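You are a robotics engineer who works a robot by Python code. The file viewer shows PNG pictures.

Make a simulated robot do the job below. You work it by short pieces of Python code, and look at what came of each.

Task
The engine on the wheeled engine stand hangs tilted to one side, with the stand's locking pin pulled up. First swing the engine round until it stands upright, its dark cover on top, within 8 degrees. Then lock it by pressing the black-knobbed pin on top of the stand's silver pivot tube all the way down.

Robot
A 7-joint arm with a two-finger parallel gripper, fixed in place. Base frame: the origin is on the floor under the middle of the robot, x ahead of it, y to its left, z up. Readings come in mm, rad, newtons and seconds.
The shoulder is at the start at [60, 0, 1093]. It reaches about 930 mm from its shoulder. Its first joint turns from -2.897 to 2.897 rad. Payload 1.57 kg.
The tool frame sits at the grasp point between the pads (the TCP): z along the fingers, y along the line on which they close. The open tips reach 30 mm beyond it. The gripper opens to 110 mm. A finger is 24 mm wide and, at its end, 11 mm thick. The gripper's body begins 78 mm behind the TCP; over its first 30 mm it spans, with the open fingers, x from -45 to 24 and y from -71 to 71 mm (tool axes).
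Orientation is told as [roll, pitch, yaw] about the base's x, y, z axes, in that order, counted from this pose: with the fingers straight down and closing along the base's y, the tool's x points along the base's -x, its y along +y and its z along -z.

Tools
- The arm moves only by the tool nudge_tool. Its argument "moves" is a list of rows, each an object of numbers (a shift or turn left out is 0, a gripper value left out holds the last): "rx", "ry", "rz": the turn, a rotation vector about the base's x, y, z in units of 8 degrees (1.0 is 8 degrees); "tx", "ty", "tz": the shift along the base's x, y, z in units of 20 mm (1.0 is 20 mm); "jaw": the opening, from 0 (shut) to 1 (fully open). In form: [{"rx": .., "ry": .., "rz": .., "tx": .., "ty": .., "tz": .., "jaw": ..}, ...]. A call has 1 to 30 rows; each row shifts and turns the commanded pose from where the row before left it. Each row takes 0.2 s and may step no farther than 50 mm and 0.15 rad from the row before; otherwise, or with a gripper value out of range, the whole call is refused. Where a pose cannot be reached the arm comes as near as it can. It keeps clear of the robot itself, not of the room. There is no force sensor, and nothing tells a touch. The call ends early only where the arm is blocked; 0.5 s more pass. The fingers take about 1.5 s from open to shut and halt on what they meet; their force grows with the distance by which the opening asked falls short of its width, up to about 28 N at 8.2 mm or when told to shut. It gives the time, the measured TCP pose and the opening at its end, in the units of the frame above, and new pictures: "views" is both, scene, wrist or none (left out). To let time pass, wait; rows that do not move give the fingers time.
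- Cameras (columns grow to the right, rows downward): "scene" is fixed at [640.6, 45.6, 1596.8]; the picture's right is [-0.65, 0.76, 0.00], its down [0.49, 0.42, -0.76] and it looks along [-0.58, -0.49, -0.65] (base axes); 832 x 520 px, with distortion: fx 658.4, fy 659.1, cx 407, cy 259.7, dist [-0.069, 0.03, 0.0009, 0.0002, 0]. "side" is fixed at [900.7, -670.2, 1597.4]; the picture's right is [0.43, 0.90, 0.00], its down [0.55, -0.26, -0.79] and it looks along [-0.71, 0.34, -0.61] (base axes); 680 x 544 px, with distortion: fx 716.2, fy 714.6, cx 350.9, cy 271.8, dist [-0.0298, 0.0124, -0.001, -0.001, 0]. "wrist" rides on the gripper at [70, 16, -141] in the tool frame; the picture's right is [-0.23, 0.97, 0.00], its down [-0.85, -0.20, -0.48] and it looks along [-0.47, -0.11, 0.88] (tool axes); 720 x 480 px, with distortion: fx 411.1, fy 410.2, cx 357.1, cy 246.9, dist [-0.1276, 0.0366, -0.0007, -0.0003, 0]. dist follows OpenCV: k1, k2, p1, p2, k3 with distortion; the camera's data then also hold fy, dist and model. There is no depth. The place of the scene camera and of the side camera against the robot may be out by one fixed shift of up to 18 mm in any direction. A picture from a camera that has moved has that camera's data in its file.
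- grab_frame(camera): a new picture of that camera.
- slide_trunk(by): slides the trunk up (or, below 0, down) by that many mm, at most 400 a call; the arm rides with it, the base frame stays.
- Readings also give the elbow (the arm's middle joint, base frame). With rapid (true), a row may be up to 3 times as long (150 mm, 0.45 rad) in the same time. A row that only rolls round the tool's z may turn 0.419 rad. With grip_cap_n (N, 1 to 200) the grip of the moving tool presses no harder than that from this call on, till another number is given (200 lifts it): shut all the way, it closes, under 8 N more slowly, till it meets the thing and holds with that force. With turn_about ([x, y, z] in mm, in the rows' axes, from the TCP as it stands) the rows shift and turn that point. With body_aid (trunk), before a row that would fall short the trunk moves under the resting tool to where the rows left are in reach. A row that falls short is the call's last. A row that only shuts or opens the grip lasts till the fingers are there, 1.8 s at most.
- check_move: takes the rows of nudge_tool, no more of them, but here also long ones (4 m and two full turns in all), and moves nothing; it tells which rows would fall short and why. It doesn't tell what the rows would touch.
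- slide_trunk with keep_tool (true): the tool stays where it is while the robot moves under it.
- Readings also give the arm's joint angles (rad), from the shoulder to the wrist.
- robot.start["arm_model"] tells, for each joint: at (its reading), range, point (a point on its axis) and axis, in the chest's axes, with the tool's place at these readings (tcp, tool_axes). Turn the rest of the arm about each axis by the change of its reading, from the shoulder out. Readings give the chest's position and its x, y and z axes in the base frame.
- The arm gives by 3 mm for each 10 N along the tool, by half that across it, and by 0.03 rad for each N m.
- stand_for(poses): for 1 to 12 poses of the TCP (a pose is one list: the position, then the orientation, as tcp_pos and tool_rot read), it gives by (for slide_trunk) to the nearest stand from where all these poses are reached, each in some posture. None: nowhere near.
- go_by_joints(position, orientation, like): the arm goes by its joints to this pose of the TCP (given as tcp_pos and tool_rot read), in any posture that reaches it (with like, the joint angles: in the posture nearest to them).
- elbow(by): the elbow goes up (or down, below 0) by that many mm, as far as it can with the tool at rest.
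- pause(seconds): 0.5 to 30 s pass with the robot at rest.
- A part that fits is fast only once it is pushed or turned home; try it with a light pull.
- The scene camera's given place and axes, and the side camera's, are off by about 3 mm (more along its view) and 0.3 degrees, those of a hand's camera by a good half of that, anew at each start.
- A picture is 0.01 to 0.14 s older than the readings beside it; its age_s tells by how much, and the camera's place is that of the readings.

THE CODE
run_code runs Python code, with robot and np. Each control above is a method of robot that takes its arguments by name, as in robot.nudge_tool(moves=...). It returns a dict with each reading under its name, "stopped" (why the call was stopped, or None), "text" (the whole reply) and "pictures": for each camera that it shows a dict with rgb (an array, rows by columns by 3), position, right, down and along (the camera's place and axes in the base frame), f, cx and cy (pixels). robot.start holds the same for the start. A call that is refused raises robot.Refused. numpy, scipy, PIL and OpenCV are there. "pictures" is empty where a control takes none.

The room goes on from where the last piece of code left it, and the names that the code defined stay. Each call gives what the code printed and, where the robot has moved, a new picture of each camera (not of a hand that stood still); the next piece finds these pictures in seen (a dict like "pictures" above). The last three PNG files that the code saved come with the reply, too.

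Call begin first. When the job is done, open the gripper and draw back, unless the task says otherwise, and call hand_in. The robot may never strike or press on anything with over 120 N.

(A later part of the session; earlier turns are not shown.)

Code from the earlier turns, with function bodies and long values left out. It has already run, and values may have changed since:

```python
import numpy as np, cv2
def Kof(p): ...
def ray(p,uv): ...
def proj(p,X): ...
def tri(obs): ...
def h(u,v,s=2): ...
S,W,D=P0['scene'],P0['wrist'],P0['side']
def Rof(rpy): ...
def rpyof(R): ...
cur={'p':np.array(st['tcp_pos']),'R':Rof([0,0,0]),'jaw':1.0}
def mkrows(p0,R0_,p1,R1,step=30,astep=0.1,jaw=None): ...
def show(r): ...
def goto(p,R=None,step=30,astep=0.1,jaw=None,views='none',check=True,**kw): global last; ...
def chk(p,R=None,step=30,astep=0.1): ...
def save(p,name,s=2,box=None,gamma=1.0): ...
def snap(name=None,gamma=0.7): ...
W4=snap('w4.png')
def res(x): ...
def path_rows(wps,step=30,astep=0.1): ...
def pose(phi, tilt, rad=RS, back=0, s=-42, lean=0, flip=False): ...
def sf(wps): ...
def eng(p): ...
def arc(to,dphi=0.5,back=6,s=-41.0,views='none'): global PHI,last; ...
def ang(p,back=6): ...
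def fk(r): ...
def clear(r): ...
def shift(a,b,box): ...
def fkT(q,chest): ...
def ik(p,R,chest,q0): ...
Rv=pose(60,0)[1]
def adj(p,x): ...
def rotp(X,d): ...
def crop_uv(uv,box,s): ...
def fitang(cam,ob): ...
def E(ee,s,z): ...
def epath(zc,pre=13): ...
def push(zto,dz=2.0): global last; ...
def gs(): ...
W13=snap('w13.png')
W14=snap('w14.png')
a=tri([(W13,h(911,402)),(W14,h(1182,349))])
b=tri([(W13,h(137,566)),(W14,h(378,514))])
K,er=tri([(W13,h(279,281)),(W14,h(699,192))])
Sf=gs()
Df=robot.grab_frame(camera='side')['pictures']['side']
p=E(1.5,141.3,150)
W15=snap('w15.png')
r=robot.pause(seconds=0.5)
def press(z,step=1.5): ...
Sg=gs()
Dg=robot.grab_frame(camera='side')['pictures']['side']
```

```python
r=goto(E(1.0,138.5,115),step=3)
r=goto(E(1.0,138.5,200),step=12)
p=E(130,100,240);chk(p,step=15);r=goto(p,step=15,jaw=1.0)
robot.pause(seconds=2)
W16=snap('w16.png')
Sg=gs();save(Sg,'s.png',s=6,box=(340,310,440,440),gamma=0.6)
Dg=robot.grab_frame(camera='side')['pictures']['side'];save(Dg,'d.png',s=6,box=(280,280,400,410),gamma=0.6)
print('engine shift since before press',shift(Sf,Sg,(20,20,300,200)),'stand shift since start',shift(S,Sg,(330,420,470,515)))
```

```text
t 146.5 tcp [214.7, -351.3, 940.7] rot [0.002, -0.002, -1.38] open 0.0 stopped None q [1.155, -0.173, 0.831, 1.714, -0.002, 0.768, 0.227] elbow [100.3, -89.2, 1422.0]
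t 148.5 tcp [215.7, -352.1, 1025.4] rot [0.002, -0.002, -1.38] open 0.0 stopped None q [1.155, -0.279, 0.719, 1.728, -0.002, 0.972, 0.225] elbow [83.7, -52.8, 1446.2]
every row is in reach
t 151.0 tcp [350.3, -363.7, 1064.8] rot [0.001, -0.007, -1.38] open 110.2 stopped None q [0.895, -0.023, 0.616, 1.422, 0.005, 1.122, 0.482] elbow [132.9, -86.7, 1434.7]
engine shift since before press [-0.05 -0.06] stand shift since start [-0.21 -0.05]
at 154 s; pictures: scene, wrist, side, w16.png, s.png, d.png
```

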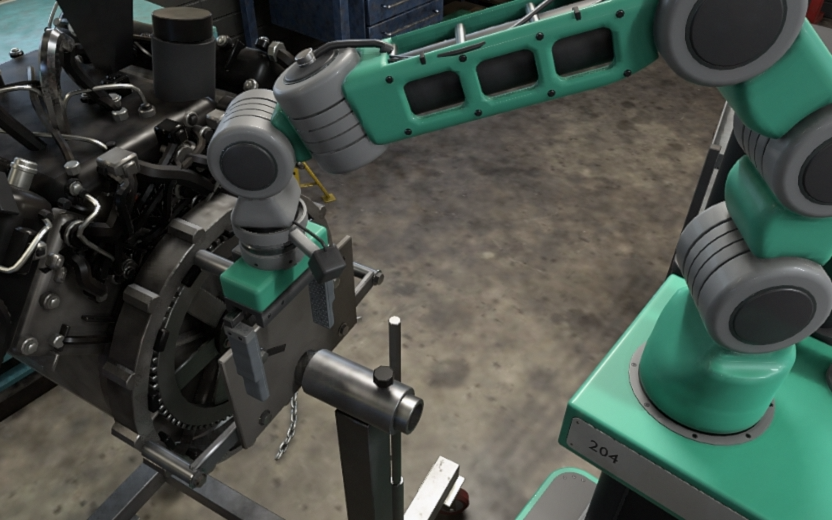

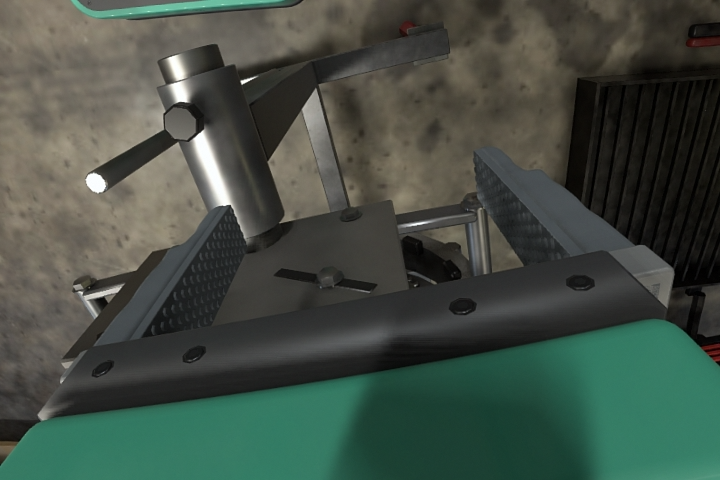

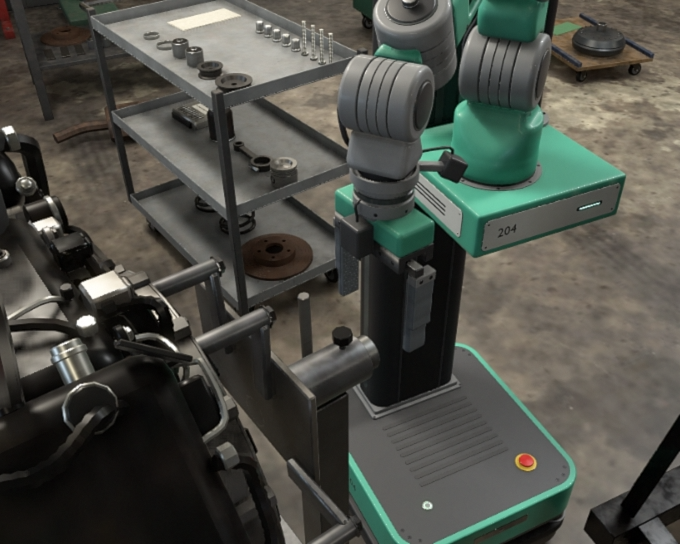

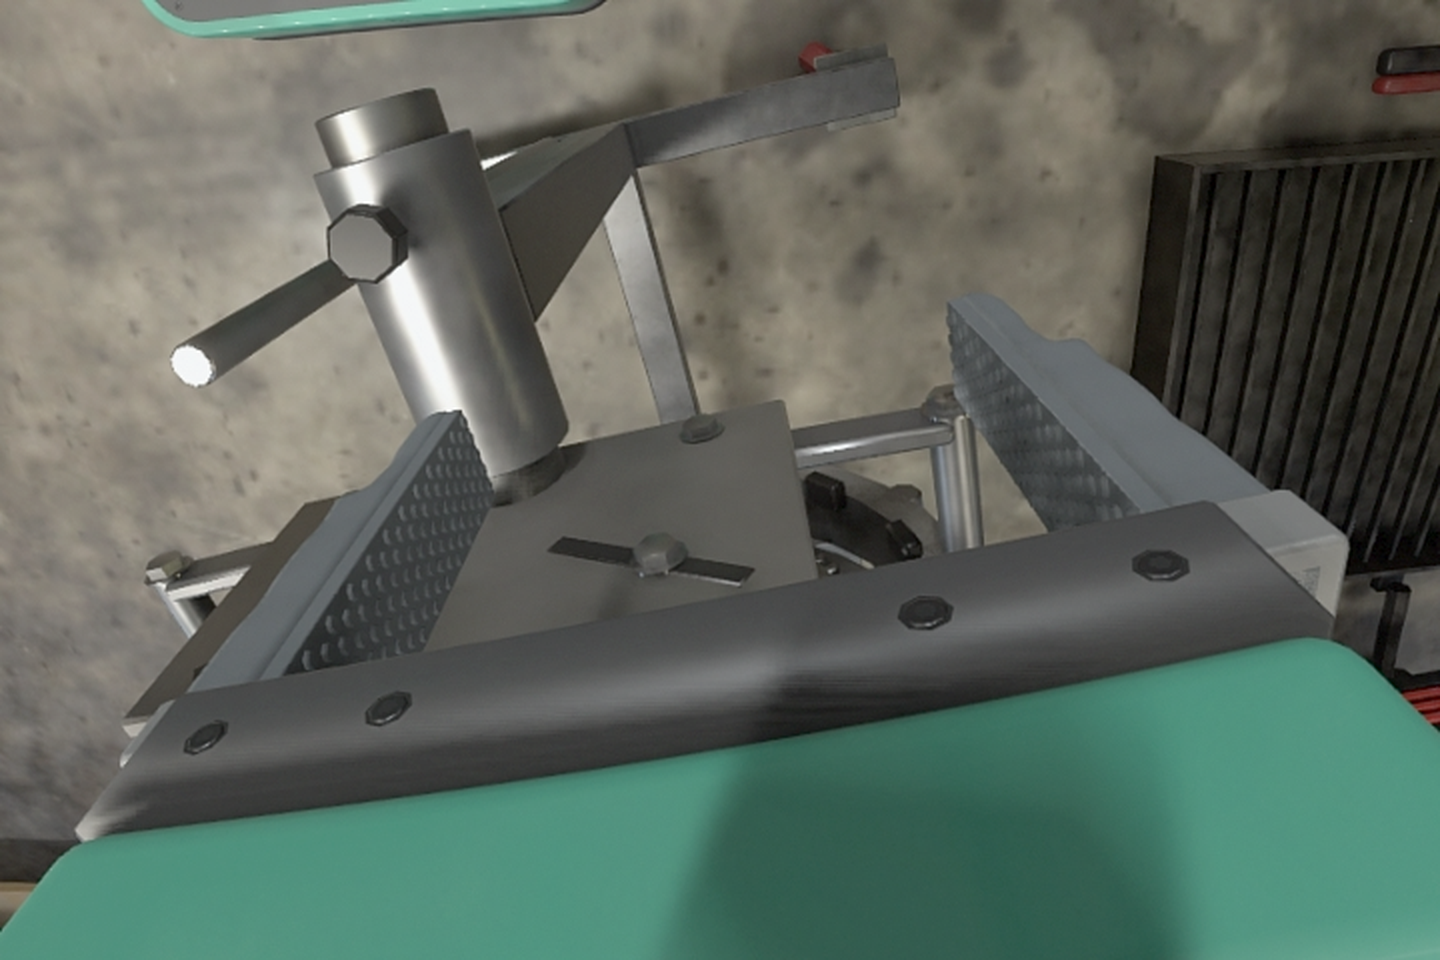

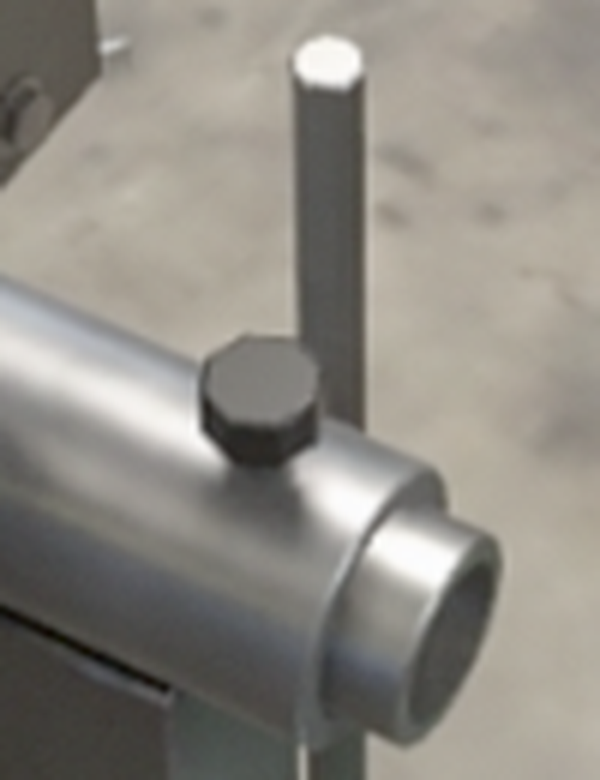

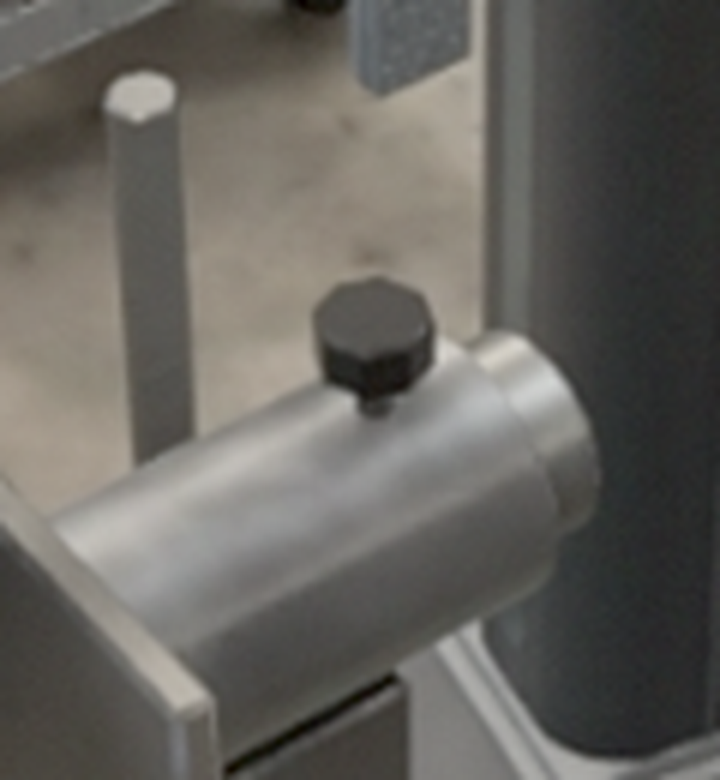

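```python
bs=(340,310,440,440);bd=(280,280,400,410)
k0=tri([(S,crop_uv((257,290),bs,6)),(D,crop_uv((372,219),bd,6))])[0]
k1=tri([(S,crop_uv((260,382),bs,6)),(D,crop_uv((374,319),bd,6))])[0]
print('pin travel',k0-k1)
p=np.array([380,-250,1130.]);chk(p,step=15);r=goto(p,step=15)
robot.pause(seconds=3)
Sh=gs();print('engine drift',shift(Sf,Sh,(20,20,200,200)))
save(Sh,'s.png',s=2,gamma=0.7)
```

```text
pin travel [-0.3 -0.1 31.3]
every row is in reach
t 156.0 tcp [380.2, -249.1, 1127.6] rot [0.001, -0.007, -1.38] open 110.2 stopped None q [0.656, -0.264, 0.576, 1.593, 0.012, 1.23, 0.714] elbow [92.1, -22.6, 1457.9]
engine drift [-0.03  0.01]
at 159 s; pictures: scene, wrist, side, s.png
```

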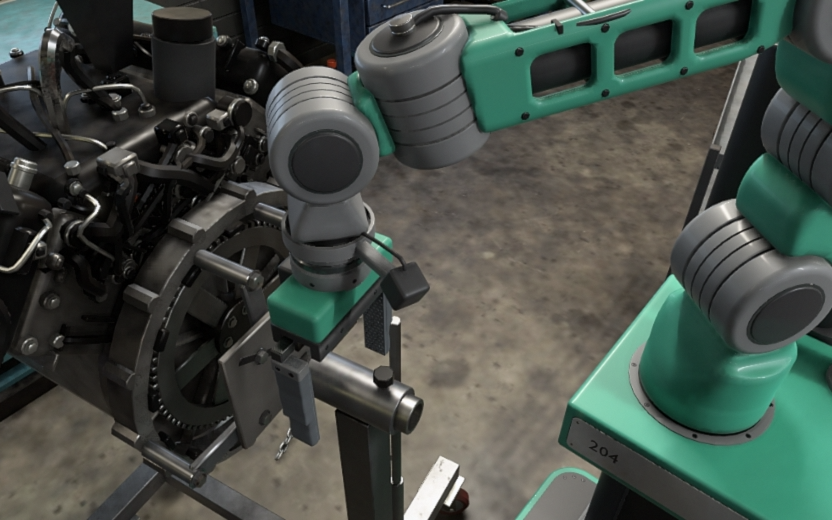

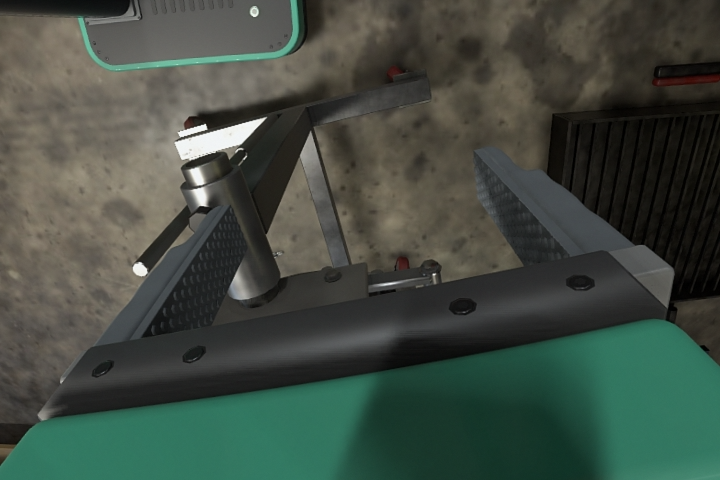

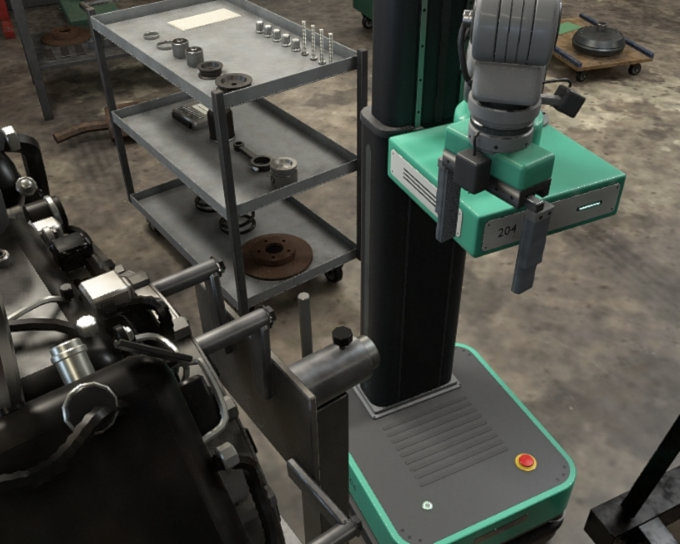

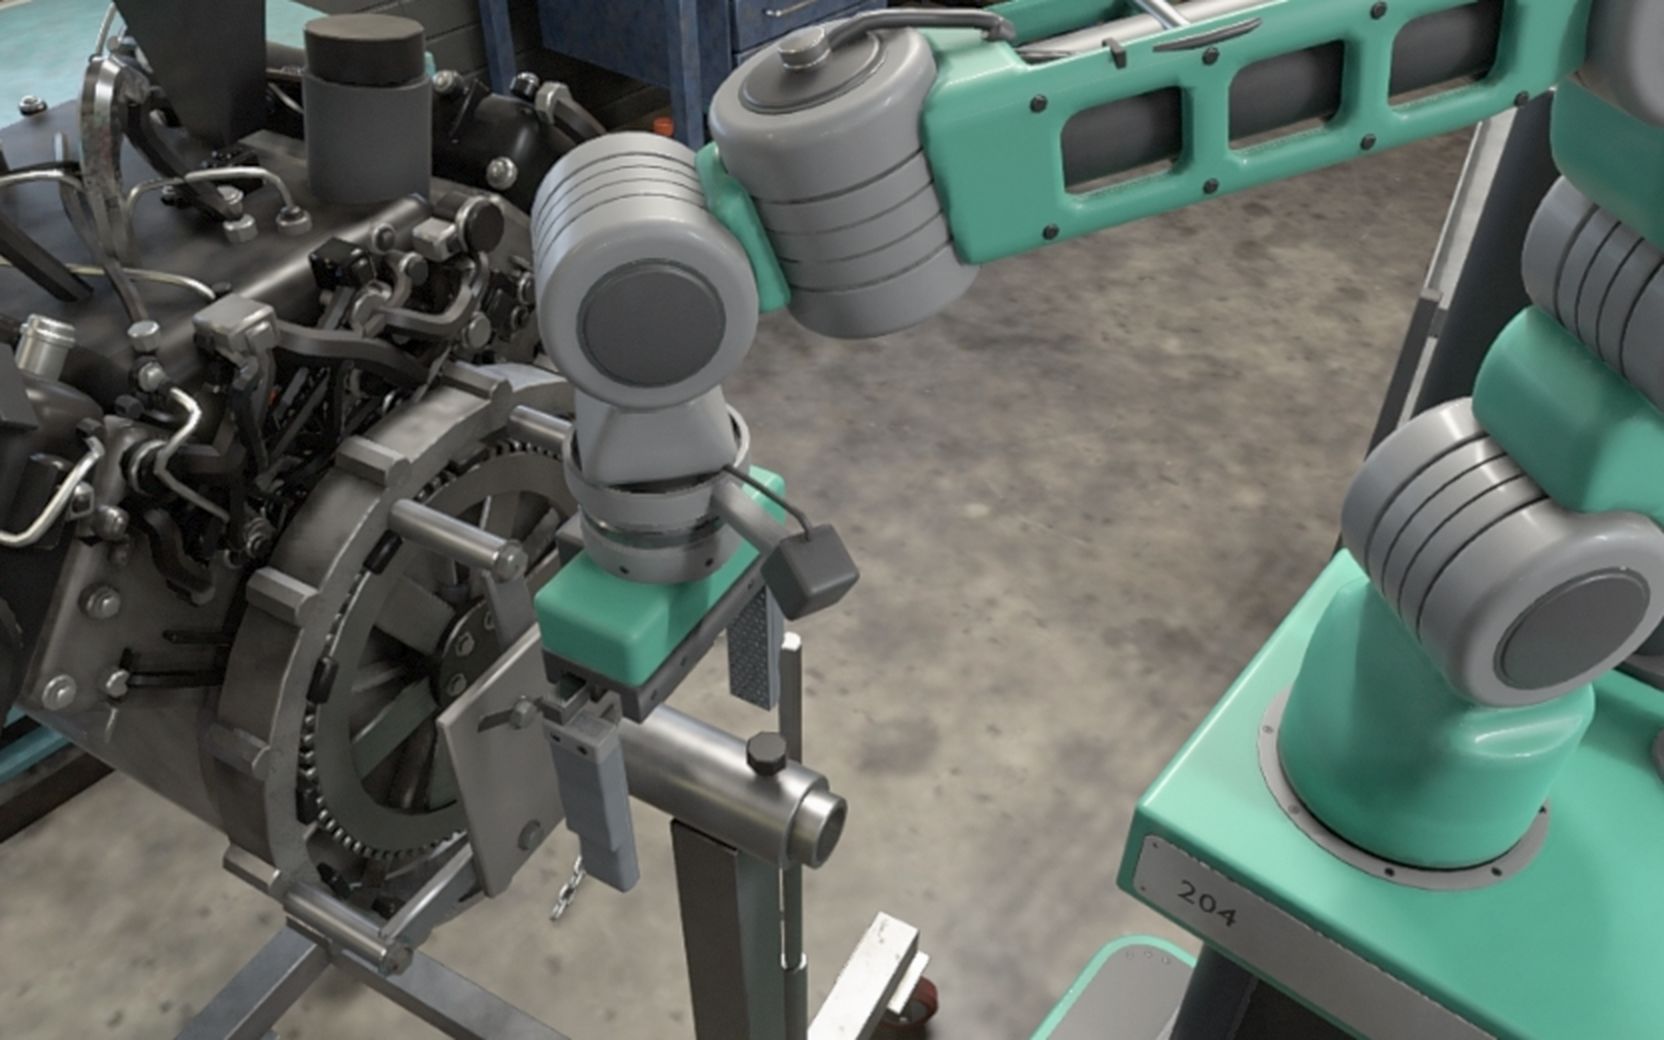

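Request:
hand_in()

```text
Handed in.
```

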